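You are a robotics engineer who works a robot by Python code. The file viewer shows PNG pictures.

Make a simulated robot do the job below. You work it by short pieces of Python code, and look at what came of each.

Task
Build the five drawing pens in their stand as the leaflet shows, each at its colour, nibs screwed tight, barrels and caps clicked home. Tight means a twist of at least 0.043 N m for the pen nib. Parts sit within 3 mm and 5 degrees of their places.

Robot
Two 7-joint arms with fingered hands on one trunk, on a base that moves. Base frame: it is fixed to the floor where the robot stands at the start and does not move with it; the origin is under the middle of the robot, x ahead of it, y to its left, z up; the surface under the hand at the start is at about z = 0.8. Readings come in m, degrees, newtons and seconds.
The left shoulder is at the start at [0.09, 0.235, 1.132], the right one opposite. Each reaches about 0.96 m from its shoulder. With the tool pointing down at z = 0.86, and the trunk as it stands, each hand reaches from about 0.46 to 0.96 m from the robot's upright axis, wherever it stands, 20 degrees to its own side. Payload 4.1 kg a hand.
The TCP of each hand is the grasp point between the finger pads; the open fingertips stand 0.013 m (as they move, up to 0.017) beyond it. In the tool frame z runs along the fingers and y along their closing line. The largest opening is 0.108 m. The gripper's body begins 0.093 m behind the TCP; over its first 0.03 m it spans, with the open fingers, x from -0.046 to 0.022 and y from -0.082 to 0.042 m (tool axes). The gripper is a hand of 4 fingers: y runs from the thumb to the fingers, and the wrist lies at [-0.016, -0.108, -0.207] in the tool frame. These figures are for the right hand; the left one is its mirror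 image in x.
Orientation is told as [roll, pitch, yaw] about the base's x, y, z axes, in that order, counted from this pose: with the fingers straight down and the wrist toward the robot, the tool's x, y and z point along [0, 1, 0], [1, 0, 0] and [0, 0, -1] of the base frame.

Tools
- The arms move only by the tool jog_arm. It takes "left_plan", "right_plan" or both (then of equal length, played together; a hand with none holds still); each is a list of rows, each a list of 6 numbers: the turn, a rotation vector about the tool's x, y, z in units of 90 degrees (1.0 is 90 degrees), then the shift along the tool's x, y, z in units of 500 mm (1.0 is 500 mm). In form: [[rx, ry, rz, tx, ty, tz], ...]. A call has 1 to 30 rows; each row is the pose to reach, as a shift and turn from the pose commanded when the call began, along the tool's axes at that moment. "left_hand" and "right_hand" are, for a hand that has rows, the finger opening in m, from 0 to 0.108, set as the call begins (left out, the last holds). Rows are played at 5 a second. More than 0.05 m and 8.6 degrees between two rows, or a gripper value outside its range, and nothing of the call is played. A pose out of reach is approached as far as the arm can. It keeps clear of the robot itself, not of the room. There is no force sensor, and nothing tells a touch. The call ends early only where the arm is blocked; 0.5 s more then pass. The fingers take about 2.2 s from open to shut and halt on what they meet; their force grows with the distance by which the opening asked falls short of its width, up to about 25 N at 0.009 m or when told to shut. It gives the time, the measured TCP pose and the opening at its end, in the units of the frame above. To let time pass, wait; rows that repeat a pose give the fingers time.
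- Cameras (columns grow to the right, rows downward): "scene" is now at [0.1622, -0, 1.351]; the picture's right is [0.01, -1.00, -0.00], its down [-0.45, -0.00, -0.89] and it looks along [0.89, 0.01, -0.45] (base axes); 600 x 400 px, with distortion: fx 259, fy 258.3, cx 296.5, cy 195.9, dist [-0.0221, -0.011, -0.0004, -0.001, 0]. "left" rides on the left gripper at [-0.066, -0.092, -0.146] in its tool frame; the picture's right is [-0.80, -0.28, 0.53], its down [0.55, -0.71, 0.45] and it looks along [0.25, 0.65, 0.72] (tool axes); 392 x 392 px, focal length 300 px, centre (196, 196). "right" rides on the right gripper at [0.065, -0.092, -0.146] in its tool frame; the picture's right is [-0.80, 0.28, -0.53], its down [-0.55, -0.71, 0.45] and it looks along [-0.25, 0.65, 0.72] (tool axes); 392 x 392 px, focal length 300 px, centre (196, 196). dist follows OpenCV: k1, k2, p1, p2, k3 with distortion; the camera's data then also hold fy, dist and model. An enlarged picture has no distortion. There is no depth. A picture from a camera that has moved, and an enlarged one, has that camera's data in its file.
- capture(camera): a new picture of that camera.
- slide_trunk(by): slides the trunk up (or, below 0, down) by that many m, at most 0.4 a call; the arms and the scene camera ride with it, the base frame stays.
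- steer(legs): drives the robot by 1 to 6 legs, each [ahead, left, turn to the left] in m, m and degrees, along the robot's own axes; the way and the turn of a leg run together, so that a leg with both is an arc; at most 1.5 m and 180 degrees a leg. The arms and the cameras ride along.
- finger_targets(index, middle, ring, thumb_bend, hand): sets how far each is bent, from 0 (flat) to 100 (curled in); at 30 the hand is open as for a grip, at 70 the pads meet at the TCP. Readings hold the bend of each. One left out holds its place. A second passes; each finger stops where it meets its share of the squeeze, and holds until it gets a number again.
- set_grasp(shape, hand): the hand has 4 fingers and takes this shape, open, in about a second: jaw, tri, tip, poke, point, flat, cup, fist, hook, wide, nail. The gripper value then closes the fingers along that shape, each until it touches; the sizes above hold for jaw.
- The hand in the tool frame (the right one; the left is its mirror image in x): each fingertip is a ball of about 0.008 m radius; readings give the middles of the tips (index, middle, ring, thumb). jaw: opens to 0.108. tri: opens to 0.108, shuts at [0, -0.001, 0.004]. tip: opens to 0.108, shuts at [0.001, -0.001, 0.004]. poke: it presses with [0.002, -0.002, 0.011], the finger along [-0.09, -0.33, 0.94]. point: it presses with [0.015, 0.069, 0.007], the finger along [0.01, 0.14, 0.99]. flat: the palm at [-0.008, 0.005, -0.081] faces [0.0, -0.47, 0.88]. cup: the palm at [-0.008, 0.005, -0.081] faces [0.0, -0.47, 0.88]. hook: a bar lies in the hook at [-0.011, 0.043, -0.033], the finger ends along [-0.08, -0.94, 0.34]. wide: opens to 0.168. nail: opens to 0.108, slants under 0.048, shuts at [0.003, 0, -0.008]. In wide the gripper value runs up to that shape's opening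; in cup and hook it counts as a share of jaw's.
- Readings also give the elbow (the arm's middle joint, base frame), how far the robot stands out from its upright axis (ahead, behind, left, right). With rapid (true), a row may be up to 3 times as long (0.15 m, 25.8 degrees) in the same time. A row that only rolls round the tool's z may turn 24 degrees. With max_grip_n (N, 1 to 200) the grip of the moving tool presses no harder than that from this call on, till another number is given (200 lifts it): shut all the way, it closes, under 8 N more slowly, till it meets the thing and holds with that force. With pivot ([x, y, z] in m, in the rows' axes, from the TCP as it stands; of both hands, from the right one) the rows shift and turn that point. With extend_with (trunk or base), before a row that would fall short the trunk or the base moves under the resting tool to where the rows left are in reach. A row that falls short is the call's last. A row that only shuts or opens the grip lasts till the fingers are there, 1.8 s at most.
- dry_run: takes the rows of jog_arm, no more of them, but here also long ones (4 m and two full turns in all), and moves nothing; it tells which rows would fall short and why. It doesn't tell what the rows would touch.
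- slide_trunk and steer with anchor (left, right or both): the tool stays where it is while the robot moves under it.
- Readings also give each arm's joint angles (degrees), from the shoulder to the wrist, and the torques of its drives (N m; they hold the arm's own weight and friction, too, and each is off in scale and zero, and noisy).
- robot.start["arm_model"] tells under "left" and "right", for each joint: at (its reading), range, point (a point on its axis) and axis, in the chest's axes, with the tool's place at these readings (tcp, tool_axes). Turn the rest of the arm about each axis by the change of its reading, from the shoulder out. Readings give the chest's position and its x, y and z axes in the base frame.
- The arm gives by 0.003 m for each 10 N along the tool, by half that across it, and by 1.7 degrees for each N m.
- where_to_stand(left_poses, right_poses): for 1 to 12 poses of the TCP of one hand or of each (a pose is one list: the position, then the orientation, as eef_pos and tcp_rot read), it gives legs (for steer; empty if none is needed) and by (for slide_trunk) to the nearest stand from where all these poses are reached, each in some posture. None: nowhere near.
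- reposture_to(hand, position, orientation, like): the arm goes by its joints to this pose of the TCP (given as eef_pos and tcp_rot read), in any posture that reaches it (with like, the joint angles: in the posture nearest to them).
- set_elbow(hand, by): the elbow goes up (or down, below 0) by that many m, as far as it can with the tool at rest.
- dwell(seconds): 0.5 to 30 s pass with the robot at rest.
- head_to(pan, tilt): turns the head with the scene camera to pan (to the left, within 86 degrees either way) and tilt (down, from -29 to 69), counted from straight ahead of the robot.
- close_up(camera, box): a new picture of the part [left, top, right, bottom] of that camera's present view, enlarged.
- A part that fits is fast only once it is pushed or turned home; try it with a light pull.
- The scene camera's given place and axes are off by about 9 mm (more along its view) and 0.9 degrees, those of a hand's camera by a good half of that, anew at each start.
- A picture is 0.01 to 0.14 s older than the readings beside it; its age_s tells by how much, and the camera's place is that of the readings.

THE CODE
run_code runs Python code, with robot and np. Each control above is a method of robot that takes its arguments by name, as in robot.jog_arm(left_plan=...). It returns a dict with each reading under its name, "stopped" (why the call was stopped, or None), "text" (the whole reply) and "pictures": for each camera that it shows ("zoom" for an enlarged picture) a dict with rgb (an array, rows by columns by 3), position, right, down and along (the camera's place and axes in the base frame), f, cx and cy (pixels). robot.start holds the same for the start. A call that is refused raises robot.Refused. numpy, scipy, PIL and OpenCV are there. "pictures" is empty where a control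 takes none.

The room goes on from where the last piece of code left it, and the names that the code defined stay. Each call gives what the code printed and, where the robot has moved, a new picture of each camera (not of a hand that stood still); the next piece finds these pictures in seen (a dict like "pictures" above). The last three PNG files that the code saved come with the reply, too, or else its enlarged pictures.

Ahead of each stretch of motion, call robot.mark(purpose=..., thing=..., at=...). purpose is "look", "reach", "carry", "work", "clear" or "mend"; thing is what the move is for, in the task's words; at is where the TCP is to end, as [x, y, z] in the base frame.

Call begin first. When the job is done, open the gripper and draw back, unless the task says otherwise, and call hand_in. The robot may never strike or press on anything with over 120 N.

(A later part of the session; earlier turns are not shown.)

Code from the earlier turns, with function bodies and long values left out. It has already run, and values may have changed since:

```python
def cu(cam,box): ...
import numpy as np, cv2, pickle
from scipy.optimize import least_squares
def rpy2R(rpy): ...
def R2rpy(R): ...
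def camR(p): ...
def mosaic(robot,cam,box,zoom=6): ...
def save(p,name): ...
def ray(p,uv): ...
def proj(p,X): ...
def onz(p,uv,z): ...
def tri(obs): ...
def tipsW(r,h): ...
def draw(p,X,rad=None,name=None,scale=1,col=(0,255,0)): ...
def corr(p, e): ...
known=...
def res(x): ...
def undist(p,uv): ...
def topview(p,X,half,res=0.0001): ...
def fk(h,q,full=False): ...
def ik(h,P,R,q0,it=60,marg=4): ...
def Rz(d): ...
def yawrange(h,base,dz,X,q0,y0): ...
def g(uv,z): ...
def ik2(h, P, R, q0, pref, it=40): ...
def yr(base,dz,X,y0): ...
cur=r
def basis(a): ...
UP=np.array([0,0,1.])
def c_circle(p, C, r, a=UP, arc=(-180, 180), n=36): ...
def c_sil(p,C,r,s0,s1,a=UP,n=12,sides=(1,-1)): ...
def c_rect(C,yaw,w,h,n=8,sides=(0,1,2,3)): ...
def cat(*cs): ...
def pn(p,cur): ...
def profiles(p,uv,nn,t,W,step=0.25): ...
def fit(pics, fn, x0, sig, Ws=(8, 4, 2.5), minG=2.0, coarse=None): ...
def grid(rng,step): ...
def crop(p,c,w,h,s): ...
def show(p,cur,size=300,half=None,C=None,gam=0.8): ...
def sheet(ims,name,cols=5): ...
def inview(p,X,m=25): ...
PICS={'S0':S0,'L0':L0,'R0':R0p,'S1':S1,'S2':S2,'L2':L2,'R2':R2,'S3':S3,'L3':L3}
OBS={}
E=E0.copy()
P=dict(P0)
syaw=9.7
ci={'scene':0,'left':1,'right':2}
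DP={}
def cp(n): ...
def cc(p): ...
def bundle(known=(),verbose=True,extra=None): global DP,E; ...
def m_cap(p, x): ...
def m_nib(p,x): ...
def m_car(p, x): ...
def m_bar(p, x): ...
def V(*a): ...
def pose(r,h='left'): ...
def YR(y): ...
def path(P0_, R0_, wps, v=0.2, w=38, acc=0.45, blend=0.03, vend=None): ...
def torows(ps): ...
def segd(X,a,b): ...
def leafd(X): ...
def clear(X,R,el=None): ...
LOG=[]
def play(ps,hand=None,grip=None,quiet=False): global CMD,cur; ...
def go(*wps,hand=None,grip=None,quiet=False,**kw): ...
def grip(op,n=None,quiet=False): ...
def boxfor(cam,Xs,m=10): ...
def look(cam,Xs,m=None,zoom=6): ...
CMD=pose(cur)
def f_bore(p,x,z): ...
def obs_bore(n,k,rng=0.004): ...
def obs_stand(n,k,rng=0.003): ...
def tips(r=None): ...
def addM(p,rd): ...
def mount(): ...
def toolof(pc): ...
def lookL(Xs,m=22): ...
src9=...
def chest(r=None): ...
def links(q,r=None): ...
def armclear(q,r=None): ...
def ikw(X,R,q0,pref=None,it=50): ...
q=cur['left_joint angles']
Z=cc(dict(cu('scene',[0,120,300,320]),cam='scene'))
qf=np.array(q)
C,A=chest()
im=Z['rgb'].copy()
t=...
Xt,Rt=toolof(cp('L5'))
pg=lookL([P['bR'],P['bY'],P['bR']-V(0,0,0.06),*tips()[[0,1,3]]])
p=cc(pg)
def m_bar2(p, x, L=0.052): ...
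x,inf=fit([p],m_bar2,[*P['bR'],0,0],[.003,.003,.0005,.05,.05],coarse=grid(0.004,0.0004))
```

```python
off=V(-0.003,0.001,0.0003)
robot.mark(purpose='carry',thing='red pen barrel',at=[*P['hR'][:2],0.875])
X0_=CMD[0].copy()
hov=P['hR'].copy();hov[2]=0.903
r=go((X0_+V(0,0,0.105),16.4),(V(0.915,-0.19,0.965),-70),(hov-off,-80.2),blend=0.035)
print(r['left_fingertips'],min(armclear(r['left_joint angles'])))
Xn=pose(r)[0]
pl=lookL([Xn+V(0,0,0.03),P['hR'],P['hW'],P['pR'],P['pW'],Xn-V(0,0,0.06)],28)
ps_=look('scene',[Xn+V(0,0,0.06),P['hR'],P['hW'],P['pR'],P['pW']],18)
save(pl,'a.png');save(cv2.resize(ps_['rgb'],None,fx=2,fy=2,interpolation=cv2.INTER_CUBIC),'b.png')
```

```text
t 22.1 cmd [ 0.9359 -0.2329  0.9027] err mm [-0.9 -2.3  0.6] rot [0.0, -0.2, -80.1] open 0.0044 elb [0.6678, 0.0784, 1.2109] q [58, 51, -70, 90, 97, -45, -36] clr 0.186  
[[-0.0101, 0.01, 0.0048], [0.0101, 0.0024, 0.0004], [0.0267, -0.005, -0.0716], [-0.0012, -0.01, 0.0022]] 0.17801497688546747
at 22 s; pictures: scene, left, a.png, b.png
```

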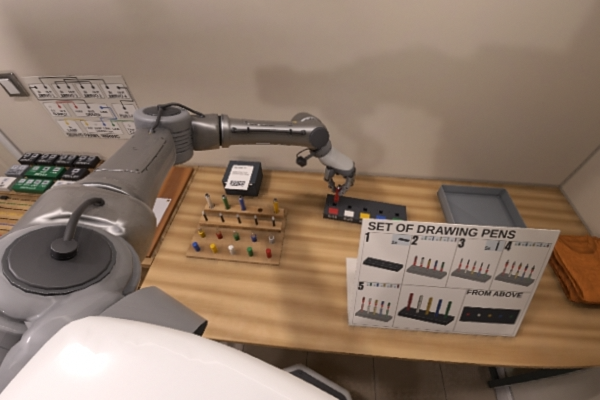

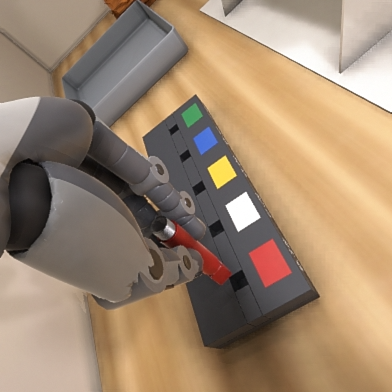

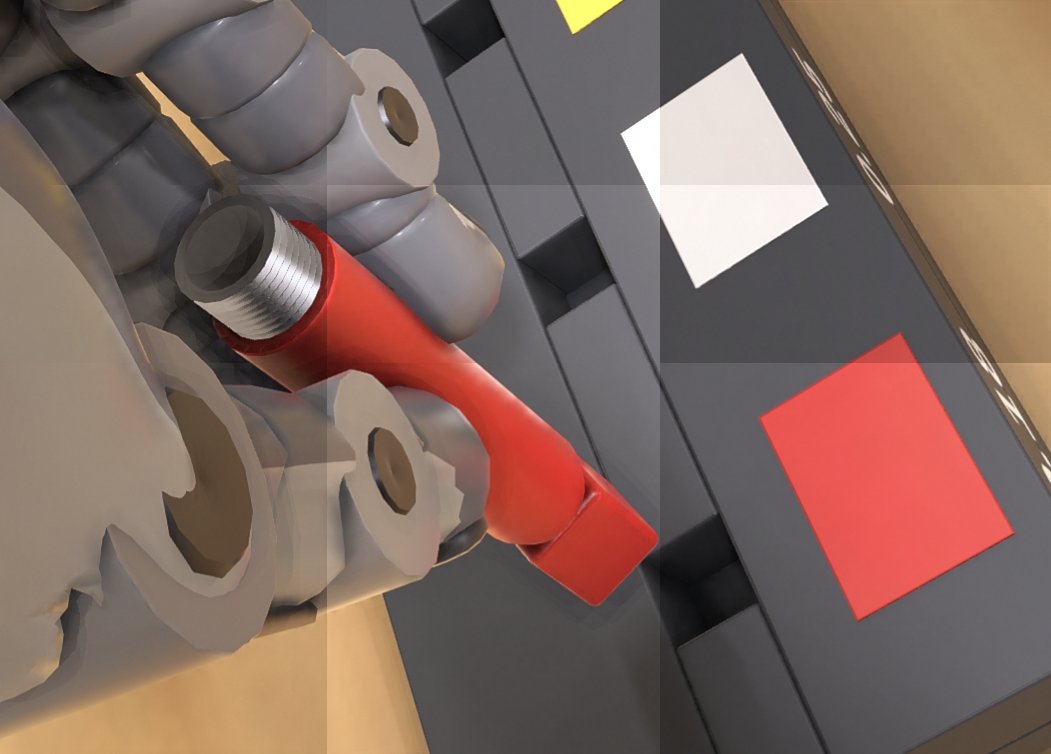

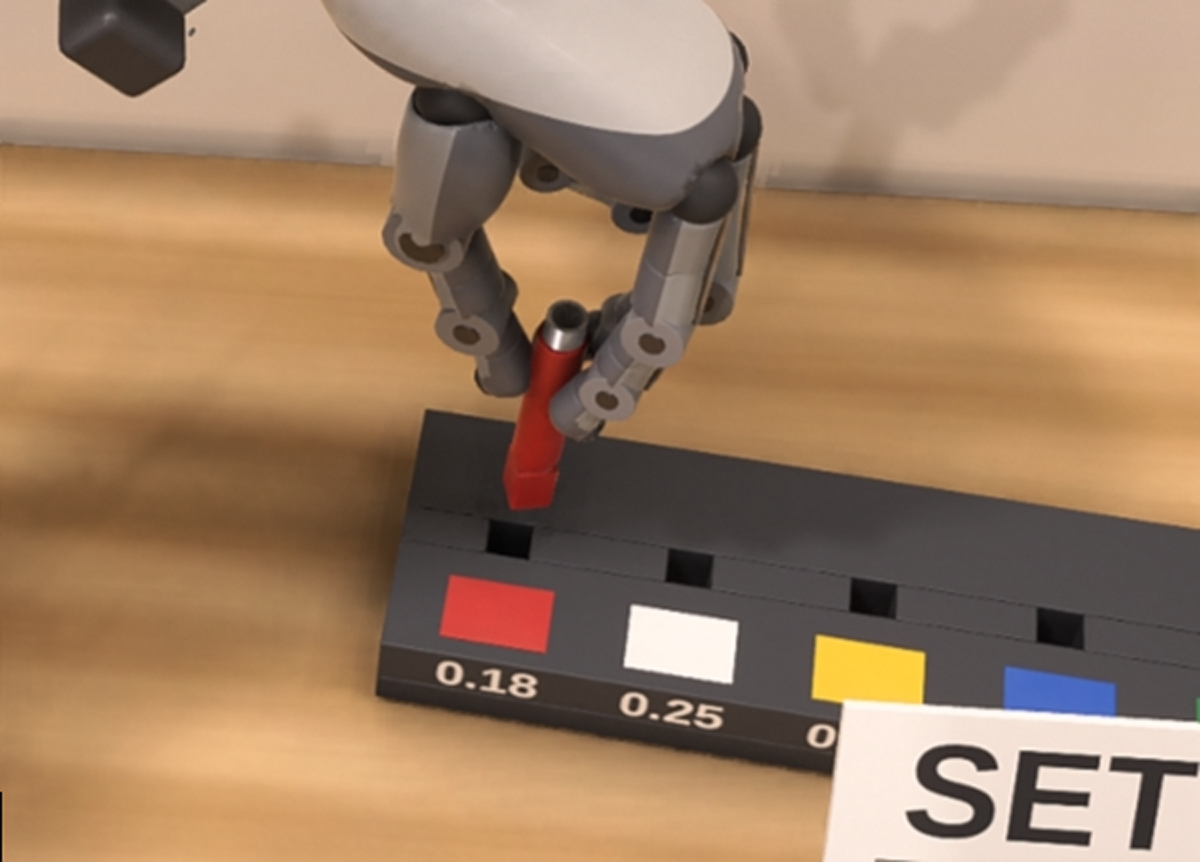

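```python
PICS['L6']=lookL([P[k] for k in ('hR','hG','pR','pG')]+[Xn-V(0,0,0.06),Xn+V(0,0,0.03)],28);PICS['S6']=ps_
ims=[obs_stand('L6',k) for k in ('pR','pW','pY','pB','pG','hW','hY','hB')]+[obs_stand('S6',k) for k in ('pR','pW','hR','hW','hY','hB')]
sheet(ims,'a.png',7)
bundle(known)
pl=cp('L6');ps_=cp('S6')
Xt,Rt=toolof(pl);print(Xt,R2rpy(Rt),Xt-CMD[0],P['hR'])
a=crop(pl,proj(pl,Xt+V(0,0,-0.012)),640,640,1.25);b=crop(ps_,proj(ps_,Xt+V(0,0,-0.015)),160,160,5)
save(np.hstack([a['rgb'],b['rgb']]),'b.png');A_,B_=a,b
```

```text
L6 pR [-0.05 -0.94] 9.8 [21.99 29.89] 1.0 0.04
L6 pW [-0.07 -0.86] 9.8 [22.02 30.07] 1.0 0.03
L6 pY [-0.11 -0.79] 9.8 [22.03 30.11] 1.0 0.02
L6 pB [-0.2  -0.76] 9.8 [21.93 30.06] 1.0 0.02
L6 pG [-0.25 -0.76] 9.8 [21.87 30.09] 1.0 0.02
L6 hW [-0.11 -0.79] 9.7 [12.9  12.95] 1.0 0.13
L6 hY [-0.16 -0.73] 9.8 [12.88 12.95] 1.0 0.1
L6 hB [-0.2 -0.6] 9.6 [12.93 12.71] 1.0 0.07
S6 pR [0.24 0.04] 9.8 [22.32 30.17] 1.0 0.03
S6 pW [0.2  0.05] 9.8 [22.48 30.25] 1.0 0.03
S6 hR [ 0.23 -0.02] 9.8 [12.34 12.42] 1.0 0.04
S6 hW [0.21 0.1 ] 10.1 [12.43 12.67] 1.0 0.05
S6 hY [0.19 0.04] 10.4 [12.53 12.8 ] 1.0 0.03
S6 hB [0.13 0.08] 9.9 [12.56 12.77] 1.0 0.08
cost 19.2 n 402
[[  0.6757  -0.7076   0.2633   2.3926  -6.417  -25.9244]
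 [ -0.2257   0.0899   0.4906   8.0179   4.2044   0.4006]
 [ -0.4493   0.0434  -0.5116   0.4063   1.5441   9.3197]]
sd [[0.0888 0.0811 0.0646 1.1034 0.9208 0.9333]
 [0.0803 0.0735 0.0782 0.7922 0.7659 0.9546]
 [0.1883 0.1685 0.1271 1.9359 2.0718 1.0554]]
L0 5 rms 0.09 max bW 0.2 [-0.03 -0.02 -0.  ] [-0.2  0.2  0. ]
L2 5 rms 0.09 max bG 0.2 [ 0.01  0.04 -0.02] [ 0.2 -0.1 -0.1]
L3 7 rms 0.18 max hR 0.5 [-0.   -0.02  0.03] [-0.1  0.1  0.2]
L4 3 rms 0.15 max bY 0.2 [0.03 0.02 0.02] [ 0.1 -0.2  0.4]
L5 2 rms 0.15 max bY 0.2 [ 0.   -0.01 -0.01] [-0.1 -0.2 -0.4]
L6 8 rms 0.1 max pG 0.2 [-0.01 -0.01  0.  ] [-0.   0.1 -0.2]
R0 8 rms 0.08 max hR 0.2 [ 0.06 -0.01 -0.  ] [-0.1 -0.3 -0.1]
R2 9 rms 0.12 max hR 0.2 [-0.08  0.01 -0.01] [0.1 0.3 0.2]
S0 15 rms 0.09 max bY 0.3 [ 0.04 -0.    0.04] [ 0.3 -0.1  0.5]
S1 15 rms 0.06 max bY 0.2 [-0.02  0.01  0.  ] [-0.   0.2 -0.2]
S2 15 rms 0.08 max bW 0.2 [-0.04  0.02  0.  ] [-0.1  0.2 -0.1]
S3 12 rms 0.07 max hR 0.2 [-0.02  0.01 -0.01] [-0.   0.  -0.2]
S6 6 rms 0.05 max hR 0.1 [-0.02  0.   -0.  ] [-0.   0.1 -0. ]
pt sd mm [0.61 0.53 1.35]
[ 0.9352 -0.2346  0.9031] [  0.0262  -0.1971 -80.1072] [-0.0006 -0.0017  0.0004] [ 0.9326 -0.2323  0.8297]
at 22 s; pictures: a.png, b.png
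```

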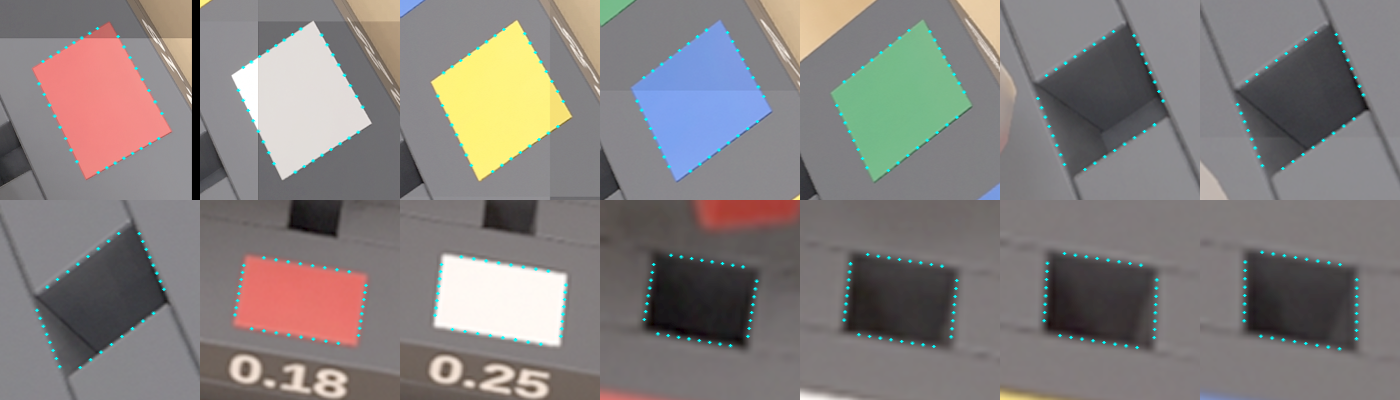

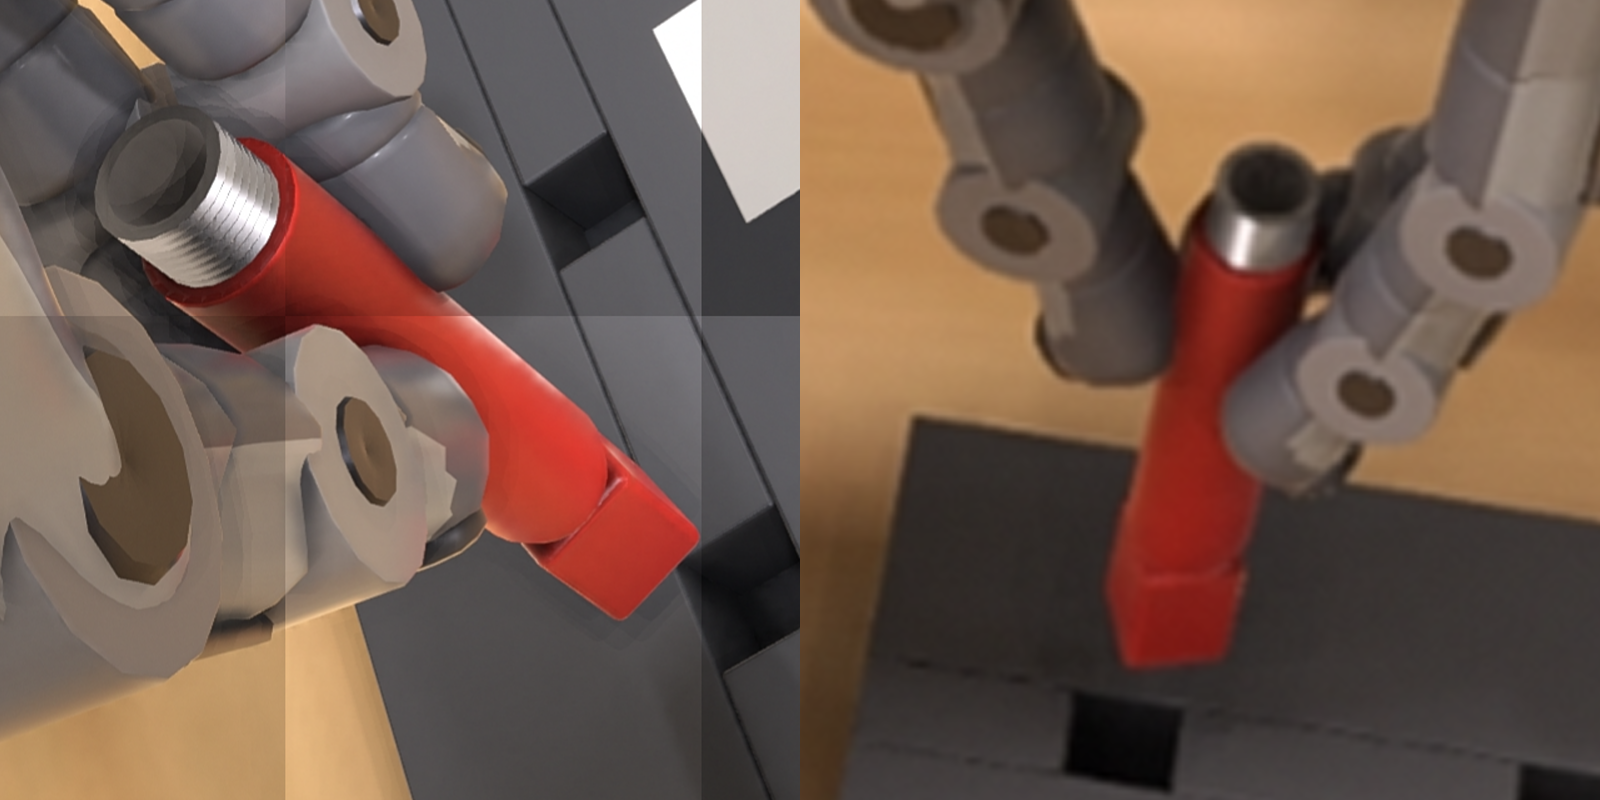

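```python
T,e=tri([(A_,(158,172)),(B_,(468,181))]);print(T,e)
c1,e=tri([(A_,(699,538)),(B_,(326,667))]);print(c1,e)
c2,e=tri([(A_,(623,621)),(B_,(305,590))]);print(c2,e,np.linalg.norm(c1-c2),np.degrees(np.arctan2(*(c2-c1)[[1,0]])))
c3,e=tri([(A_,(622,472)),(B_,(343,575))]);print(c3,e,np.linalg.norm(c1-c3))
src10=r'''
def bframe(x):
    # x: top centre (3), tilt (2: axis slope), yaw deg
    a=V(x[3],x[4],1);a/=np.linalg.norm(a);u=V(np.cos(np.radians(x[5])),np.sin(np.radians(x[5])),0);u=u-a*(u@a);u/=np.linalg.norm(u)
    return V(*x[:3]),np.c_[u,np.cross(a,u),a]
def seg(a,b,n=6,m=0.15): return a+np.linspace(m,1-m,n)[:,None]*(b-a),np.tile((b-a)/np.linalg.norm(b-a),(n,1))
def occl(p,Xs,rd):
    # points hidden by the fingers (rough capsules in the tool frame)
    X,R=pose(rd);t=np.array(rd['left_fingertips']);caps=[]
    for i,sg in ((0,1),(1,1),(3,-1)):
        k1=t[i]+V(0,sg*0.011,-0.016);k2=t[i]+V(0.002,sg*0.024,-0.040);k3=t[i]+V(0.003,sg*0.03,-0.085)
        caps+=[(t[i],k1,0.0092),(k1,k2,0.0125 if i==3 else 0.011),(k2,k3,0.018 if i==3 else 0.011)]
    o=R.T@(p['position']-X);Q=(Xs-X)@R;d=Q-o;Ln=np.linalg.norm(d,axis=1);d/=Ln[:,None];hid=np.zeros(len(Q),bool)
    for a,b,r_ in caps:
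        for s in np.linspace(0,1,7):
            c=a+s*(b-a)-o;tt=d@c;hid|=(np.linalg.norm(c-tt[:,None]*d,axis=1)<r_)&(tt<Ln+0.003)
    return hid
def masked(fn,pics,x0,rd):
    ms={id(p):~occl(p,fn(p,x0)[0],rd) for p in pics}
    def g(p,x):
        c=fn(p,x);m=ms[id(p)];return c[0][m],c[1][m]
    return g
def make_barrel(pics,x0,dims=None):
    sel={}
    T,F=bframe(x0)
    for p in pics:
        d=F.T@(p['position']-(T-F[:,2]*0.08));sel[id(p)]=(1 if d[0]>0 else -1,1 if d[1]>0 else -1,abs(d[0])/np.hypot(d[0],d[1]),abs(d[1])/np.hypot(d[0],d[1]))
    def fn(p,x):
        L,w,h=dims if dims is not None else x[6:9]
        T,F=bframe(x);a=F[:,2];sx,sy,fx,fy=sel[id(p)];co=lambda i,j,z:T+F@V(i*w/2,j*w/2,-L+z)
        cs=[c_circle(p,T,0.00428 if p['cam']!='scene' else 0.0041,a,n=20),c_sil(p,T,0.00675,-L+h+0.004,-0.011,a,n=16),c_circle(p,T-a*0.008,0.0055,a,arc=(-60,60),n=8)]
        if fx>0.15: cs+=[seg(co(sx,-1,0),co(sx,1,0)),seg(co(sx,-sy,0),co(sx,-sy,h))]
        if fy>0.15: cs+=[seg(co(-1,sy,0),co(1,sy,0)),seg(co(-sx,sy,0),co(-sx,sy,h))]
        if min(fx,fy)<=0.15: cs+=[seg(co(sx,sy,0),co(sx,sy,h))]
        return cat(*cs)
    return fn
'''
open('h.py','a').write(src10); exec(src10)
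u=(c2-c1)/np.linalg.norm(c2-c1);bot=(c1+c2)/2+np.cross(u,UP)*0.0062;ax=T-bot;print(bot,ax,np.linalg.norm(ax))
x0=[*T,ax[0]/ax[2],ax[1]/ax[2],np.degrees(np.arctan2(u[1],u[0])),0.083,0.0122,0.016]
pcs=[pl,ps_];fn=masked(make_barrel(pcs,x0),pcs,x0,cur)
x,inf=fit(pcs,fn,x0,[.002,.002,.002,.05,.05,5,.003,.001,.0001],Ws=(8,5,3,2));print(x,np.degrees(x[3:5]),inf['inl'],inf['med'])
save(np.hstack([show(p,fn(p,x),750) for p in pcs]),'a.png');xb=x
```

```text
[ 0.931  -0.2387  0.9292] [np.float64(0.00024997233644198636), np.float64(0.0002499723364421267)]
[ 0.9295 -0.2321  0.8469] [np.float64(6.589009274874612e-05), np.float64(6.589009274884544e-05)]
[ 0.9389 -0.2266  0.8476] [np.float64(8.157455255208552e-05), np.float64(8.157455255207272e-05)] 0.010936339736101398 29.93781470803608
[ 0.9277 -0.2327  0.8656] [np.float64(0.00010118797329911993), np.float64(0.00010118797329909637)] 0.01888495205705111
[ 0.9373 -0.2347  0.8472] [-0.0063 -0.004   0.082 ] 0.08231758425887306
[ 0.9304 -0.2383  0.9297 -0.0754 -0.0479 27.6832  0.0823  0.0119  0.016 ] [-4.3192 -2.7449] 0.89 0.32
at 22 s; pictures: a.png
```

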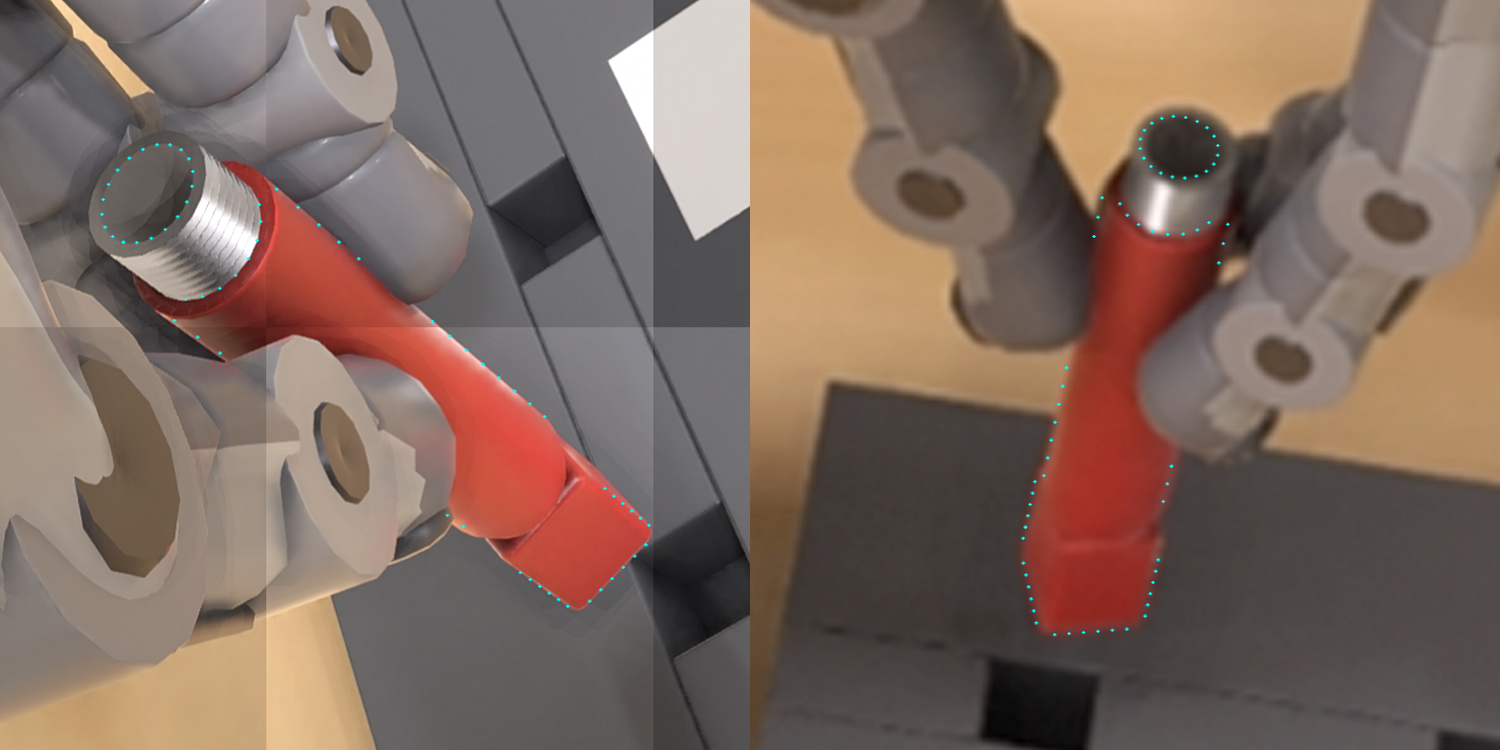

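```python
src11=r'''
def aligned(T,F,Td,Fd,Xt):
    Rc=Fd@F.T;return Td+Rc@(Xt-T)-(Xt-CMD[0]),Rc@CMD[1]
def carry_est(x,Xt,cmd0,cmd1):
    # predicted part parameters after the hand moved from cmd0 to cmd1
    T,F=bframe(x);Rc=cmd1[1]@cmd0[1].T;T2=cmd1[0]+(Xt-cmd0[0])+Rc@(T-Xt);F2=Rc@F
    return V(*T2,F2[0,2]/F2[2,2],F2[1,2]/F2[2,2],np.degrees(np.arctan2(F2[1,0],F2[0,0])))
def reg(p,keys,quiet=True,rng=0.003,fixed=None):
    # register a picture to the mapped stand features (small pose correction)
    n='_t';PICS[n]=p;DP.pop(n,None);import io,contextlib
    ob={}
    for k in keys:
        if not inview(cp(n),P[k],35 if p['cam']=='scene' else 70): continue
        buf=io.StringIO()
        with contextlib.redirect_stdout(buf): (obs_stand(n,k,rng) if k[0] in 'hp' else obs_bore(n,k,rng))
        s=buf.getvalue();uv=OBS.pop((n,k))
        if float(s.split()[-2])>0.85: ob[k]=uv
        if not quiet: print(s,end='')
    e0=E[ci[p['cam']]];Q=np.array([P[k] for k in ob]);U=np.array(list(ob.values()));sg=V(.001,.001,.001,.0004,.0004,.0004)
    if not len(ob): print('reg: nothing');return cc(p)
    o=least_squares(lambda d:np.r_[((proj(corr(p,e0+d*sg),Q)-U)/0.5).ravel(),d],np.zeros(6),loss='soft_l1',f_scale=2)
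    q=corr(p,e0+o.x*sg);print('reg',p['cam'],list(ob),'max px',np.round(np.abs(proj(q,Q)-U).max(),2),'shift mm',np.round((onz(q,U[0],Q[0,2])-onz(cc(p),U[0],Q[0,2]))[:2]*1000,2));q['ob']=ob
    return q
BL,BW,BH=0.083,0.0121,0.0165
def see_barrel(c,x0,name='a.png',free=False):
    Xn=pose(cur)[0];i='RWYBG'.index(c);near='RWYBG'[max(0,i-1):i+3]
    pl=lookL([P['h'+k] for k in 'RWYBG'[i:i+2]]+[P['p'+k] for k in 'RWYBG'[i:i+3]]+[Xn-V(0,0,0.06),Xn+V(0,0,0.035)],30)
    ps=look('scene',[Xn+V(0,0,0.04),P['hR'],P['hG'],P['pR']],12)
    pl=reg(pl,['p'+k for k in 'RWYBG'[i:]]);ps=reg(ps,['pR','pW']+['h'+k for k in 'RWYBG' if k!=c and k not in FILLED])
    pcs=[pl,ps];x=V(*x0[:6],BL,BW,BH)
    for Ws,co in (((9,6,4),None),((4,3,2),None)):
        fn=masked(make_barrel(pcs,x),pcs,x,cur)
        x,inf=fit(pcs,fn,x,[.002,.002,.002,.05,.05,5]+([.001,.0005,1e-5] if free else [1e-5]*3),Ws=Ws,coarse=co)
    T,F=bframe(x);foot=T-F[:,2]*x[6];Xt,Rt=toolof(pl)
    print('foot-hole mm (stand axes)',np.round(Rz(syaw).T@(foot-P['h'+c])*1000,2),'tilt',np.round(np.degrees(x[3:5]),2),'yaw',round(x[5],1),'dims',np.round(x[6:]*1000,2),inf['inl'],inf['med'],'tips',np.round(np.array(cur['left_fingertips'])[[0,1,3]]*1000,1).tolist())
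    ims=[show(p,cat(fn(p,x),c_rect(P['h'+c],syaw,0.013,0.013)),700) for p in pcs];save(np.hstack(ims),name)
    return x[:6],Xt,pcs
FILLED=set()
'''
open('h.py','a').write(src11); exec(src11)
syaw=9.8
T,F=bframe(xb);c0=CMD
robot.mark(purpose='carry',thing='red pen barrel',at=[*P['hR'][:2],0.875])
r=go(aligned(T,F,P['hR']+V(0,0,0.004+BL),Rz(syaw),Xt),v=0.08,w=25)
x,Xt,pcs=see_barrel('R',carry_est(xb,Xt,c0,CMD),free=True)
```

```text
t 23.6 cmd [ 0.9366 -0.2292  0.8893] err mm [-2.8  0.3  0.9] rot [-5.1, -2.0, -97.9] open 0.0042 elb [0.6886, 0.0338, 1.197] q [60, 43, -64, 71, 112, -65, -66] clr 0.213  
reg left ['pR', 'pW'] max px 0.43 shift mm [ 0.4  -1.23]
reg scene ['pR', 'pW', 'hW', 'hY', 'hB', 'hG'] max px 0.11 shift mm [-0.17 -0.2 ]
foot-hole mm (stand axes) [-1.71  4.05  4.9 ] tilt [ 1.66 -3.44] yaw 7.7 dims [82.22 11.65 16.5 ] 0.85 0.41 tips [[-10.7, 9.6, 5.2], [10.3, 3.7, 1.7], [-1.2, -10.0, 2.2]]
at 24 s; pictures: scene, left, a.png
```

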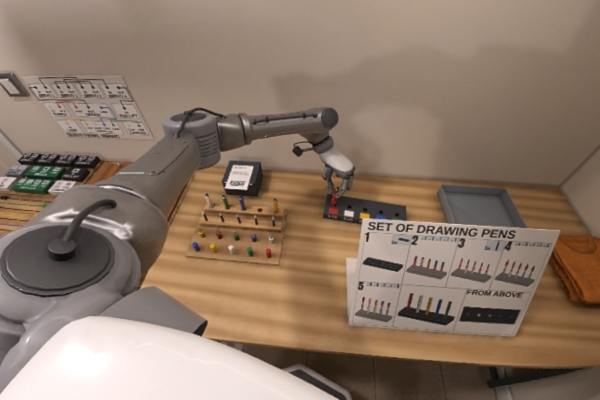

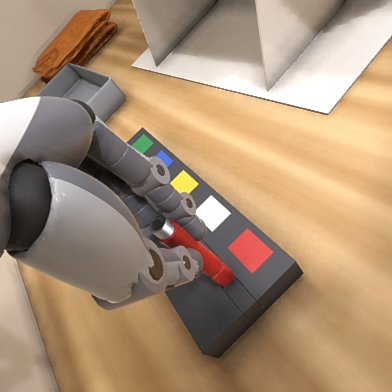

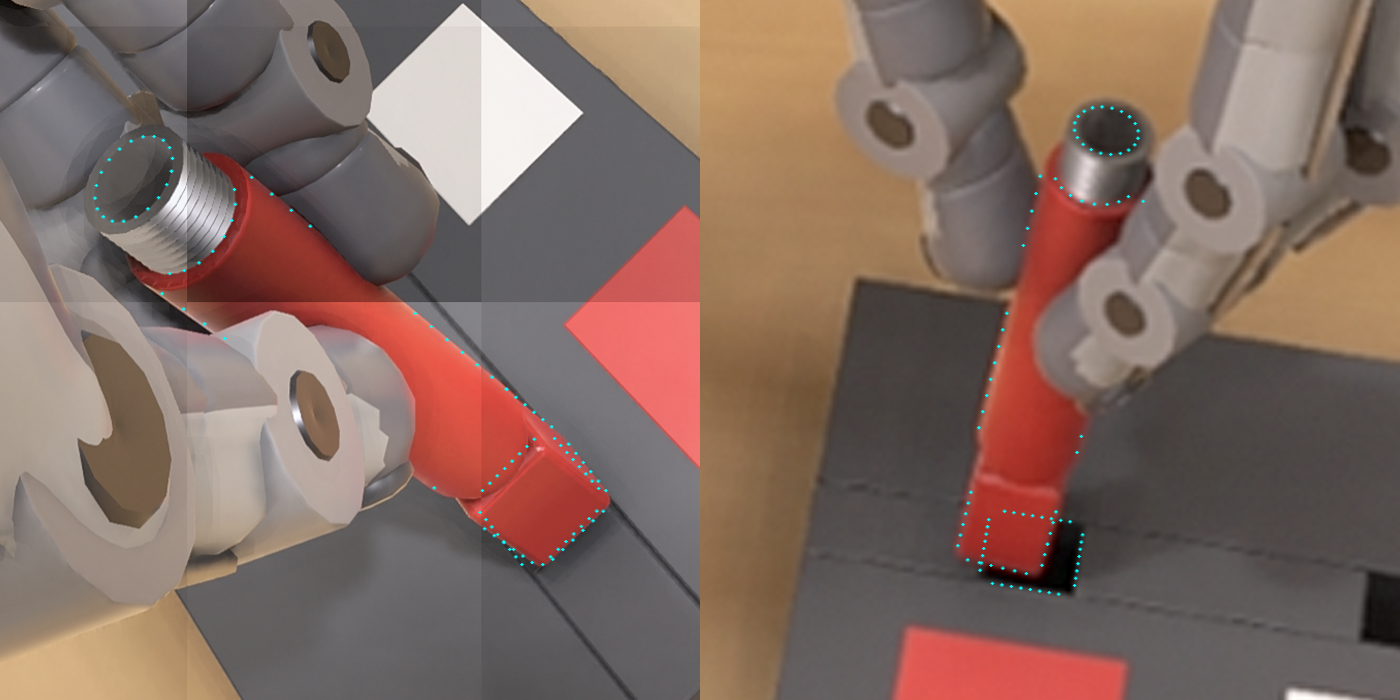

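```python
print(cur['left_bend'],[ (l[3]['left_bend'],l[3]['left_opening']) for l in LOG[-4:]])
src12=r'''
def fit_barrel(pcs,x0,free=False,wide=True):
    x=V(*x0[:6],BL,BW,BH)
    for Ws in (((14,10),(8,6),(5,4),(3,2)) if wide else ((6,4),(3,2))):
        fn=masked(make_barrel(pcs,x),pcs,x,cur)
        x,inf=fit(pcs,fn,x,[.003,.003,.002,.07,.07,6]+([.001,.0005,1e-5] if free and Ws[0]<6 else [1e-5]*3),Ws=Ws)
    return x,inf,fn
def see_barrel(c,x0,name='a.png',free=False,pcs=None):
    Xn=pose(cur)[0];i='RWYBG'.index(c)
    if pcs is None:
        pl=lookL([P['h'+k] for k in 'RWYBG'[i:i+2]]+[P['p'+k] for k in 'RWYBG'[i:i+2]]+[Xn-V(0,0,0.06),Xn+V(0,0,0.035)],38)
        ps=look('scene',[Xn+V(0,0,0.04),P['hR'],P['hG'],P['pR']],12)
        pcs=[reg(pl,['p'+k for k in 'RWYBG'[i:]]),reg(ps,['pR','pW']+['h'+k for k in 'RWYBG' if k!=c and k not in FILLED])]
    x,inf,fn=fit_barrel(pcs,x0,free)
    T,F=bframe(x);foot=T-F[:,2]*x[6];Xt,Rt=toolof(pcs[0])
    print('foot-hole mm (stand axes)',np.round(Rz(syaw).T@(foot-P['h'+c])*1000,2),'tilt',np.round(np.degrees(x[3:5]),2),'yaw',round(x[5],1),'dims',np.round(x[6:]*1000,2),inf['inl'],inf['med'])
    print(' in tool: top',np.round(Rt.T@(T-Xt)*1000,1),'foot',np.round(Rt.T@(foot-Xt)*1000,1),'tips',np.round(np.array(cur['left_fingertips'])[[0,1,3]]*1000,1).tolist())
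    ims=[show(p,cat(fn(p,x),c_rect(P['h'+c],syaw,0.013,0.013,n=4)),700) for p in pcs];save(np.hstack(ims),name)
    return x[:6],Xt,pcs
'''
open('h.py','a').write(src12); exec(src12)
BW=0.0119
x,Xt,pcs=see_barrel('R',x,free=True,pcs=pcs)
```

```text
[67.0, 71.0, 100.0, 67.0] [([58.0, 59.0, 95.0, 58.0], 0.0328), ([67.0, 68.0, 95.0, 66.0], 0.0066), ([67.0, 72.0, 100.0, 67.0], 0.0044), ([67.0, 71.0, 100.0, 67.0], 0.0042)]
foot-hole mm (stand axes) [-1.71  4.05  4.9 ] tilt [ 1.66 -3.44] yaw 7.7 dims [82.21 11.65 16.5 ] 0.85 0.4
 in tool: top [ -4.1   4.5 -26.1] foot [-0.  -2.9 55.7] tips [[-10.7, 9.6, 5.2], [10.3, 3.7, 1.7], [-1.2, -10.0, 2.2]]
at 24 s; pictures: a.png
```

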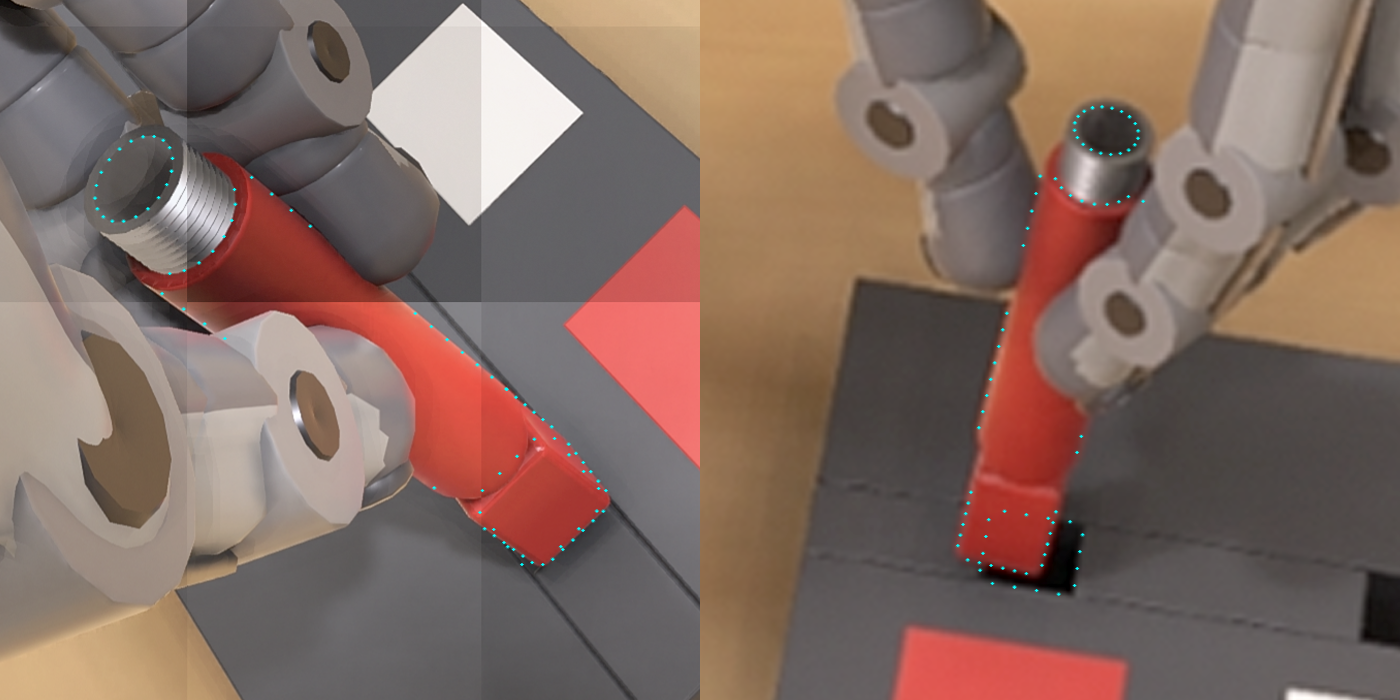

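```python
x,Xt,pcs=see_barrel('R',x,free=True)
print(robot.capture(camera='left')['text'])
```

```text
reg left ['pR', 'pW'] max px 0.41 shift mm [ 0.31 -1.23]
reg scene ['pR', 'pW', 'hW', 'hY', 'hB', 'hG'] max px 0.12 shift mm [-0.17 -0.2 ]
foot-hole mm (stand axes) [-1.72  4.05  4.92] tilt [ 1.66 -3.45] yaw 7.6 dims [82.19 11.64 16.5 ] 0.85 0.38
 in tool: top [ -4.    4.5 -26. ] foot [ 0.1 -2.9 55.7] tips [[-10.7, 9.6, 5.2], [10.3, 3.7, 1.7], [-1.2, -10.0, 2.2]]
taken
at 24 s; pictures: a.png
```

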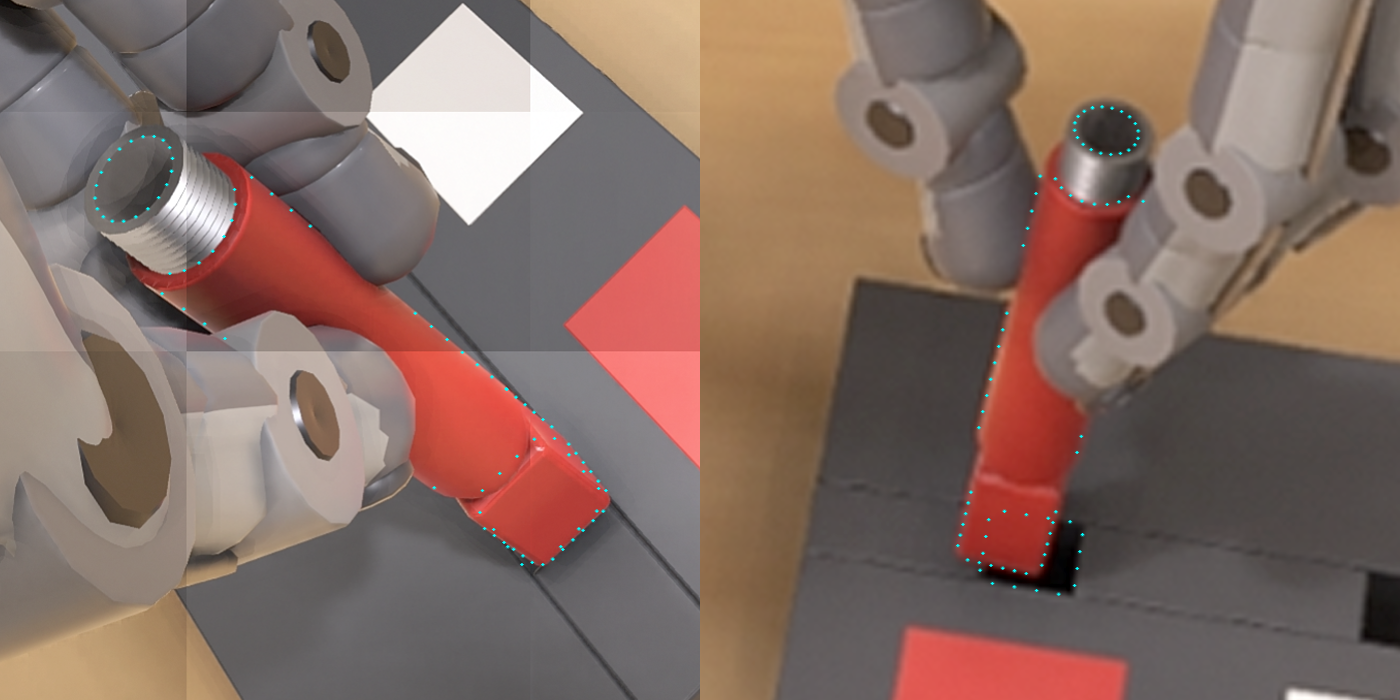

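```python
BL=0.0825
T,F=bframe(x);c0=CMD
r=go(aligned(T,F,P['hR']+V(0,0,0.003+BL),Rz(syaw),Xt),v=0.05,w=15)
x,Xt,pcs=see_barrel('R',carry_est(x,Xt,c0,CMD),free=True)
```

```text
t 24.7 cmd [ 0.9373 -0.2295  0.8878] err mm [-1.6 -1.2 -0.9] rot [-2.8, -5.2, -96.0] open 0.0029 elb [0.6819, 0.0465, 1.1914] q [57, 45, -62, 73, 113, -62, -67] clr 0.214  
reg left ['pR', 'pW'] max px 0.17 shift mm [ 0.07 -0.92]
reg scene ['pR', 'pW', 'hW', 'hY', 'hB', 'hG'] max px 0.17 shift mm [-0.2  -0.17]
foot-hole mm (stand axes) [ 0.14 -0.97  2.36] tilt [0.44 0.78] yaw 9.9 dims [82.09 11.67 16.5 ] 0.83 0.29
 in tool: top [ -3.7   3.9 -26.1] foot [-0.2 -2.4 55.7] tips [[-10.7, 9.6, 5.2], [10.4, 3.4, 2.8], [-1.4, -9.9, 2.6]]
at 25 s; pictures: scene, left, a.png
```

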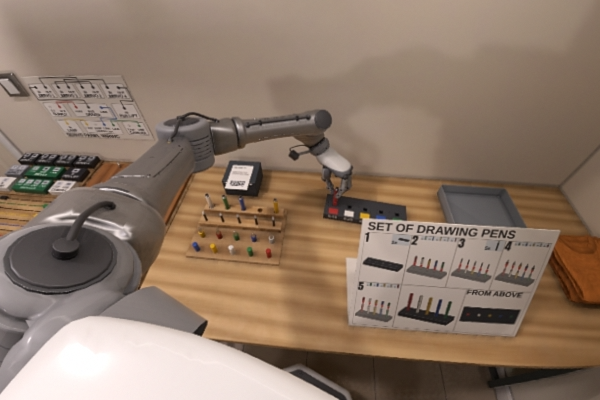

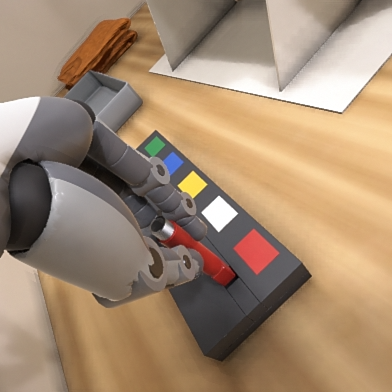

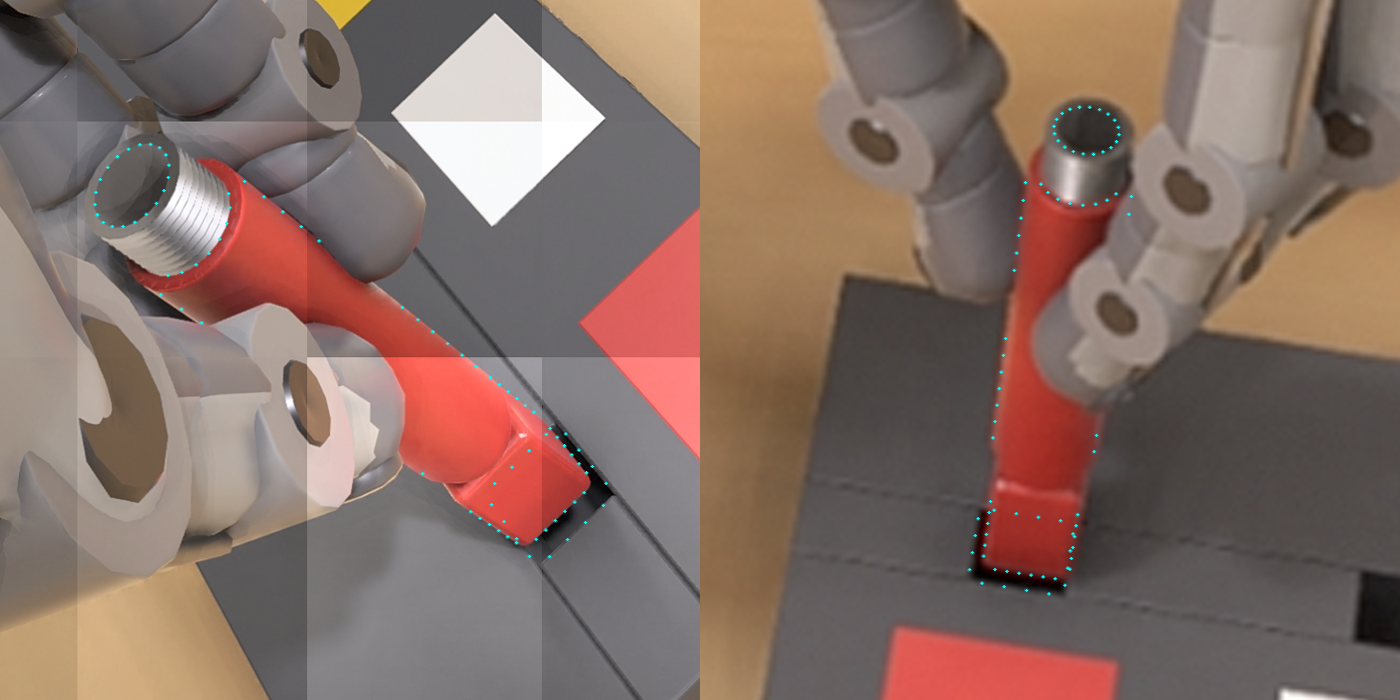

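```python
T,F=bframe(x);c0=CMD
w1=aligned(T,F,P['hR']+V(0,0,0.0015+BL),Rz(syaw),Xt)
r=play([w1,w1,(w1[0]-V(0,0,0.002),w1[1]),(w1[0]-V(0,0,0.004),w1[1]),(w1[0]-V(0,0,0.006),w1[1])])
x,Xt,pcs=see_barrel('R',carry_est(x,Xt,c0,CMD))
```

```text
t 26.4 cmd [ 0.9366 -0.2293  0.8814] err mm [-1.9  0.9  1.2] rot [-2.6, -4.4, -96.1] open 0.0033 elb [0.6805, 0.0435, 1.1886] q [57, 44, -63, 73, 112, -61, -67] clr 0.215  
reg left ['pR', 'pW'] max px 0.32 shift mm [-0.19 -1.24]
reg scene ['pR', 'pW', 'hW', 'hY', 'hB', 'hG'] max px 0.17 shift mm [-0.19 -0.12]
foot-hole mm (stand axes) [-0.03 -1.16 -2.6 ] tilt [-0.08  1.48] yaw 9.2 dims [82.42 11.86 16.5 ] 0.69 0.7
 in tool: top [ -3.3   3.6 -26.5] foot [ 0.7 -0.7 55.7] tips [[-10.0, 9.8, 4.0], [10.4, 3.4, 2.8], [-1.4, -9.9, 2.6]]
at 26 s; pictures: scene, left, a.png
```

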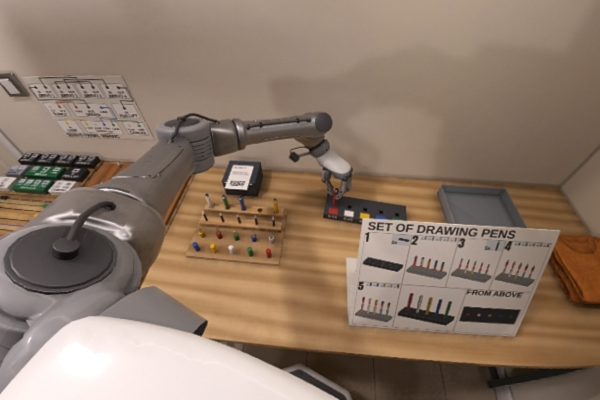

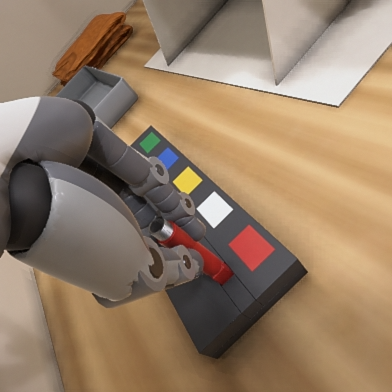

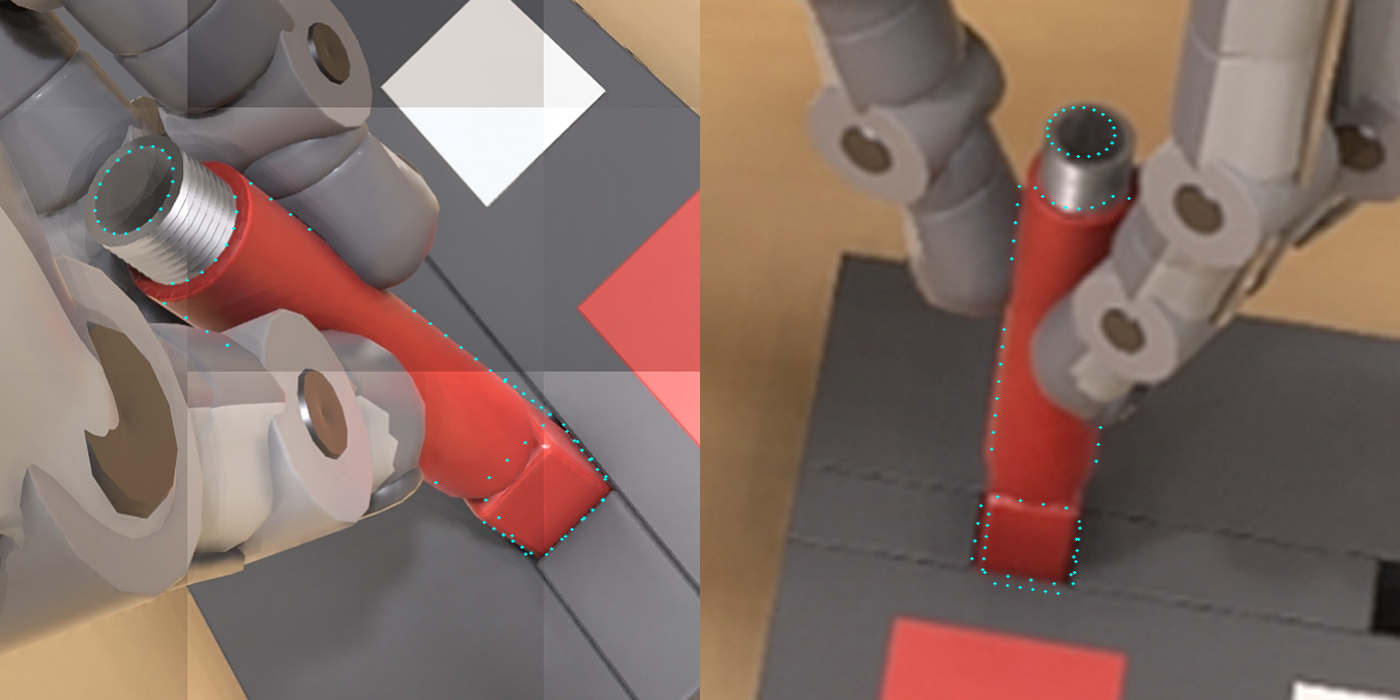

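```python
p=cp('L6');Hc=P['hW'];q_=crop(p,proj(p,Hc),160,160,5);im=(255*np.clip(q_['rgb']/110.,0,1)**0.8).astype(np.uint8)
co=Hc+Rz(syaw)@V(0.0065,-0.0065,0)
for d in range(0,26,5):
    u=proj(q_,co-V(0,0,d/1000));cv2.circle(im,tuple(int(v) for v in u),3,(0,255,255),1);cv2.putText(im,str(d),(int(u[0])+8,int(u[1])),0,0.5,(0,255,255))
p=cp('L3');q_=crop(p,proj(p,P['hB']),110,110,800/110);im2=(255*np.clip(q_['rgb']/110.,0,1)**0.8).astype(np.uint8)
co=P['hB']+Rz(syaw)@V(0.0065,-0.0065,0)
for d in range(0,26,5):
    u=proj(q_,co-V(0,0,d/1000));cv2.circle(im2,tuple(int(v) for v in u),3,(0,255,255),1);cv2.putText(im2,str(d),(int(u[0])+8,int(u[1])),0,0.5,(0,255,255))
save(np.hstack([im,im2]),'a.png')
```

```text
at 26 s; pictures: a.png
```

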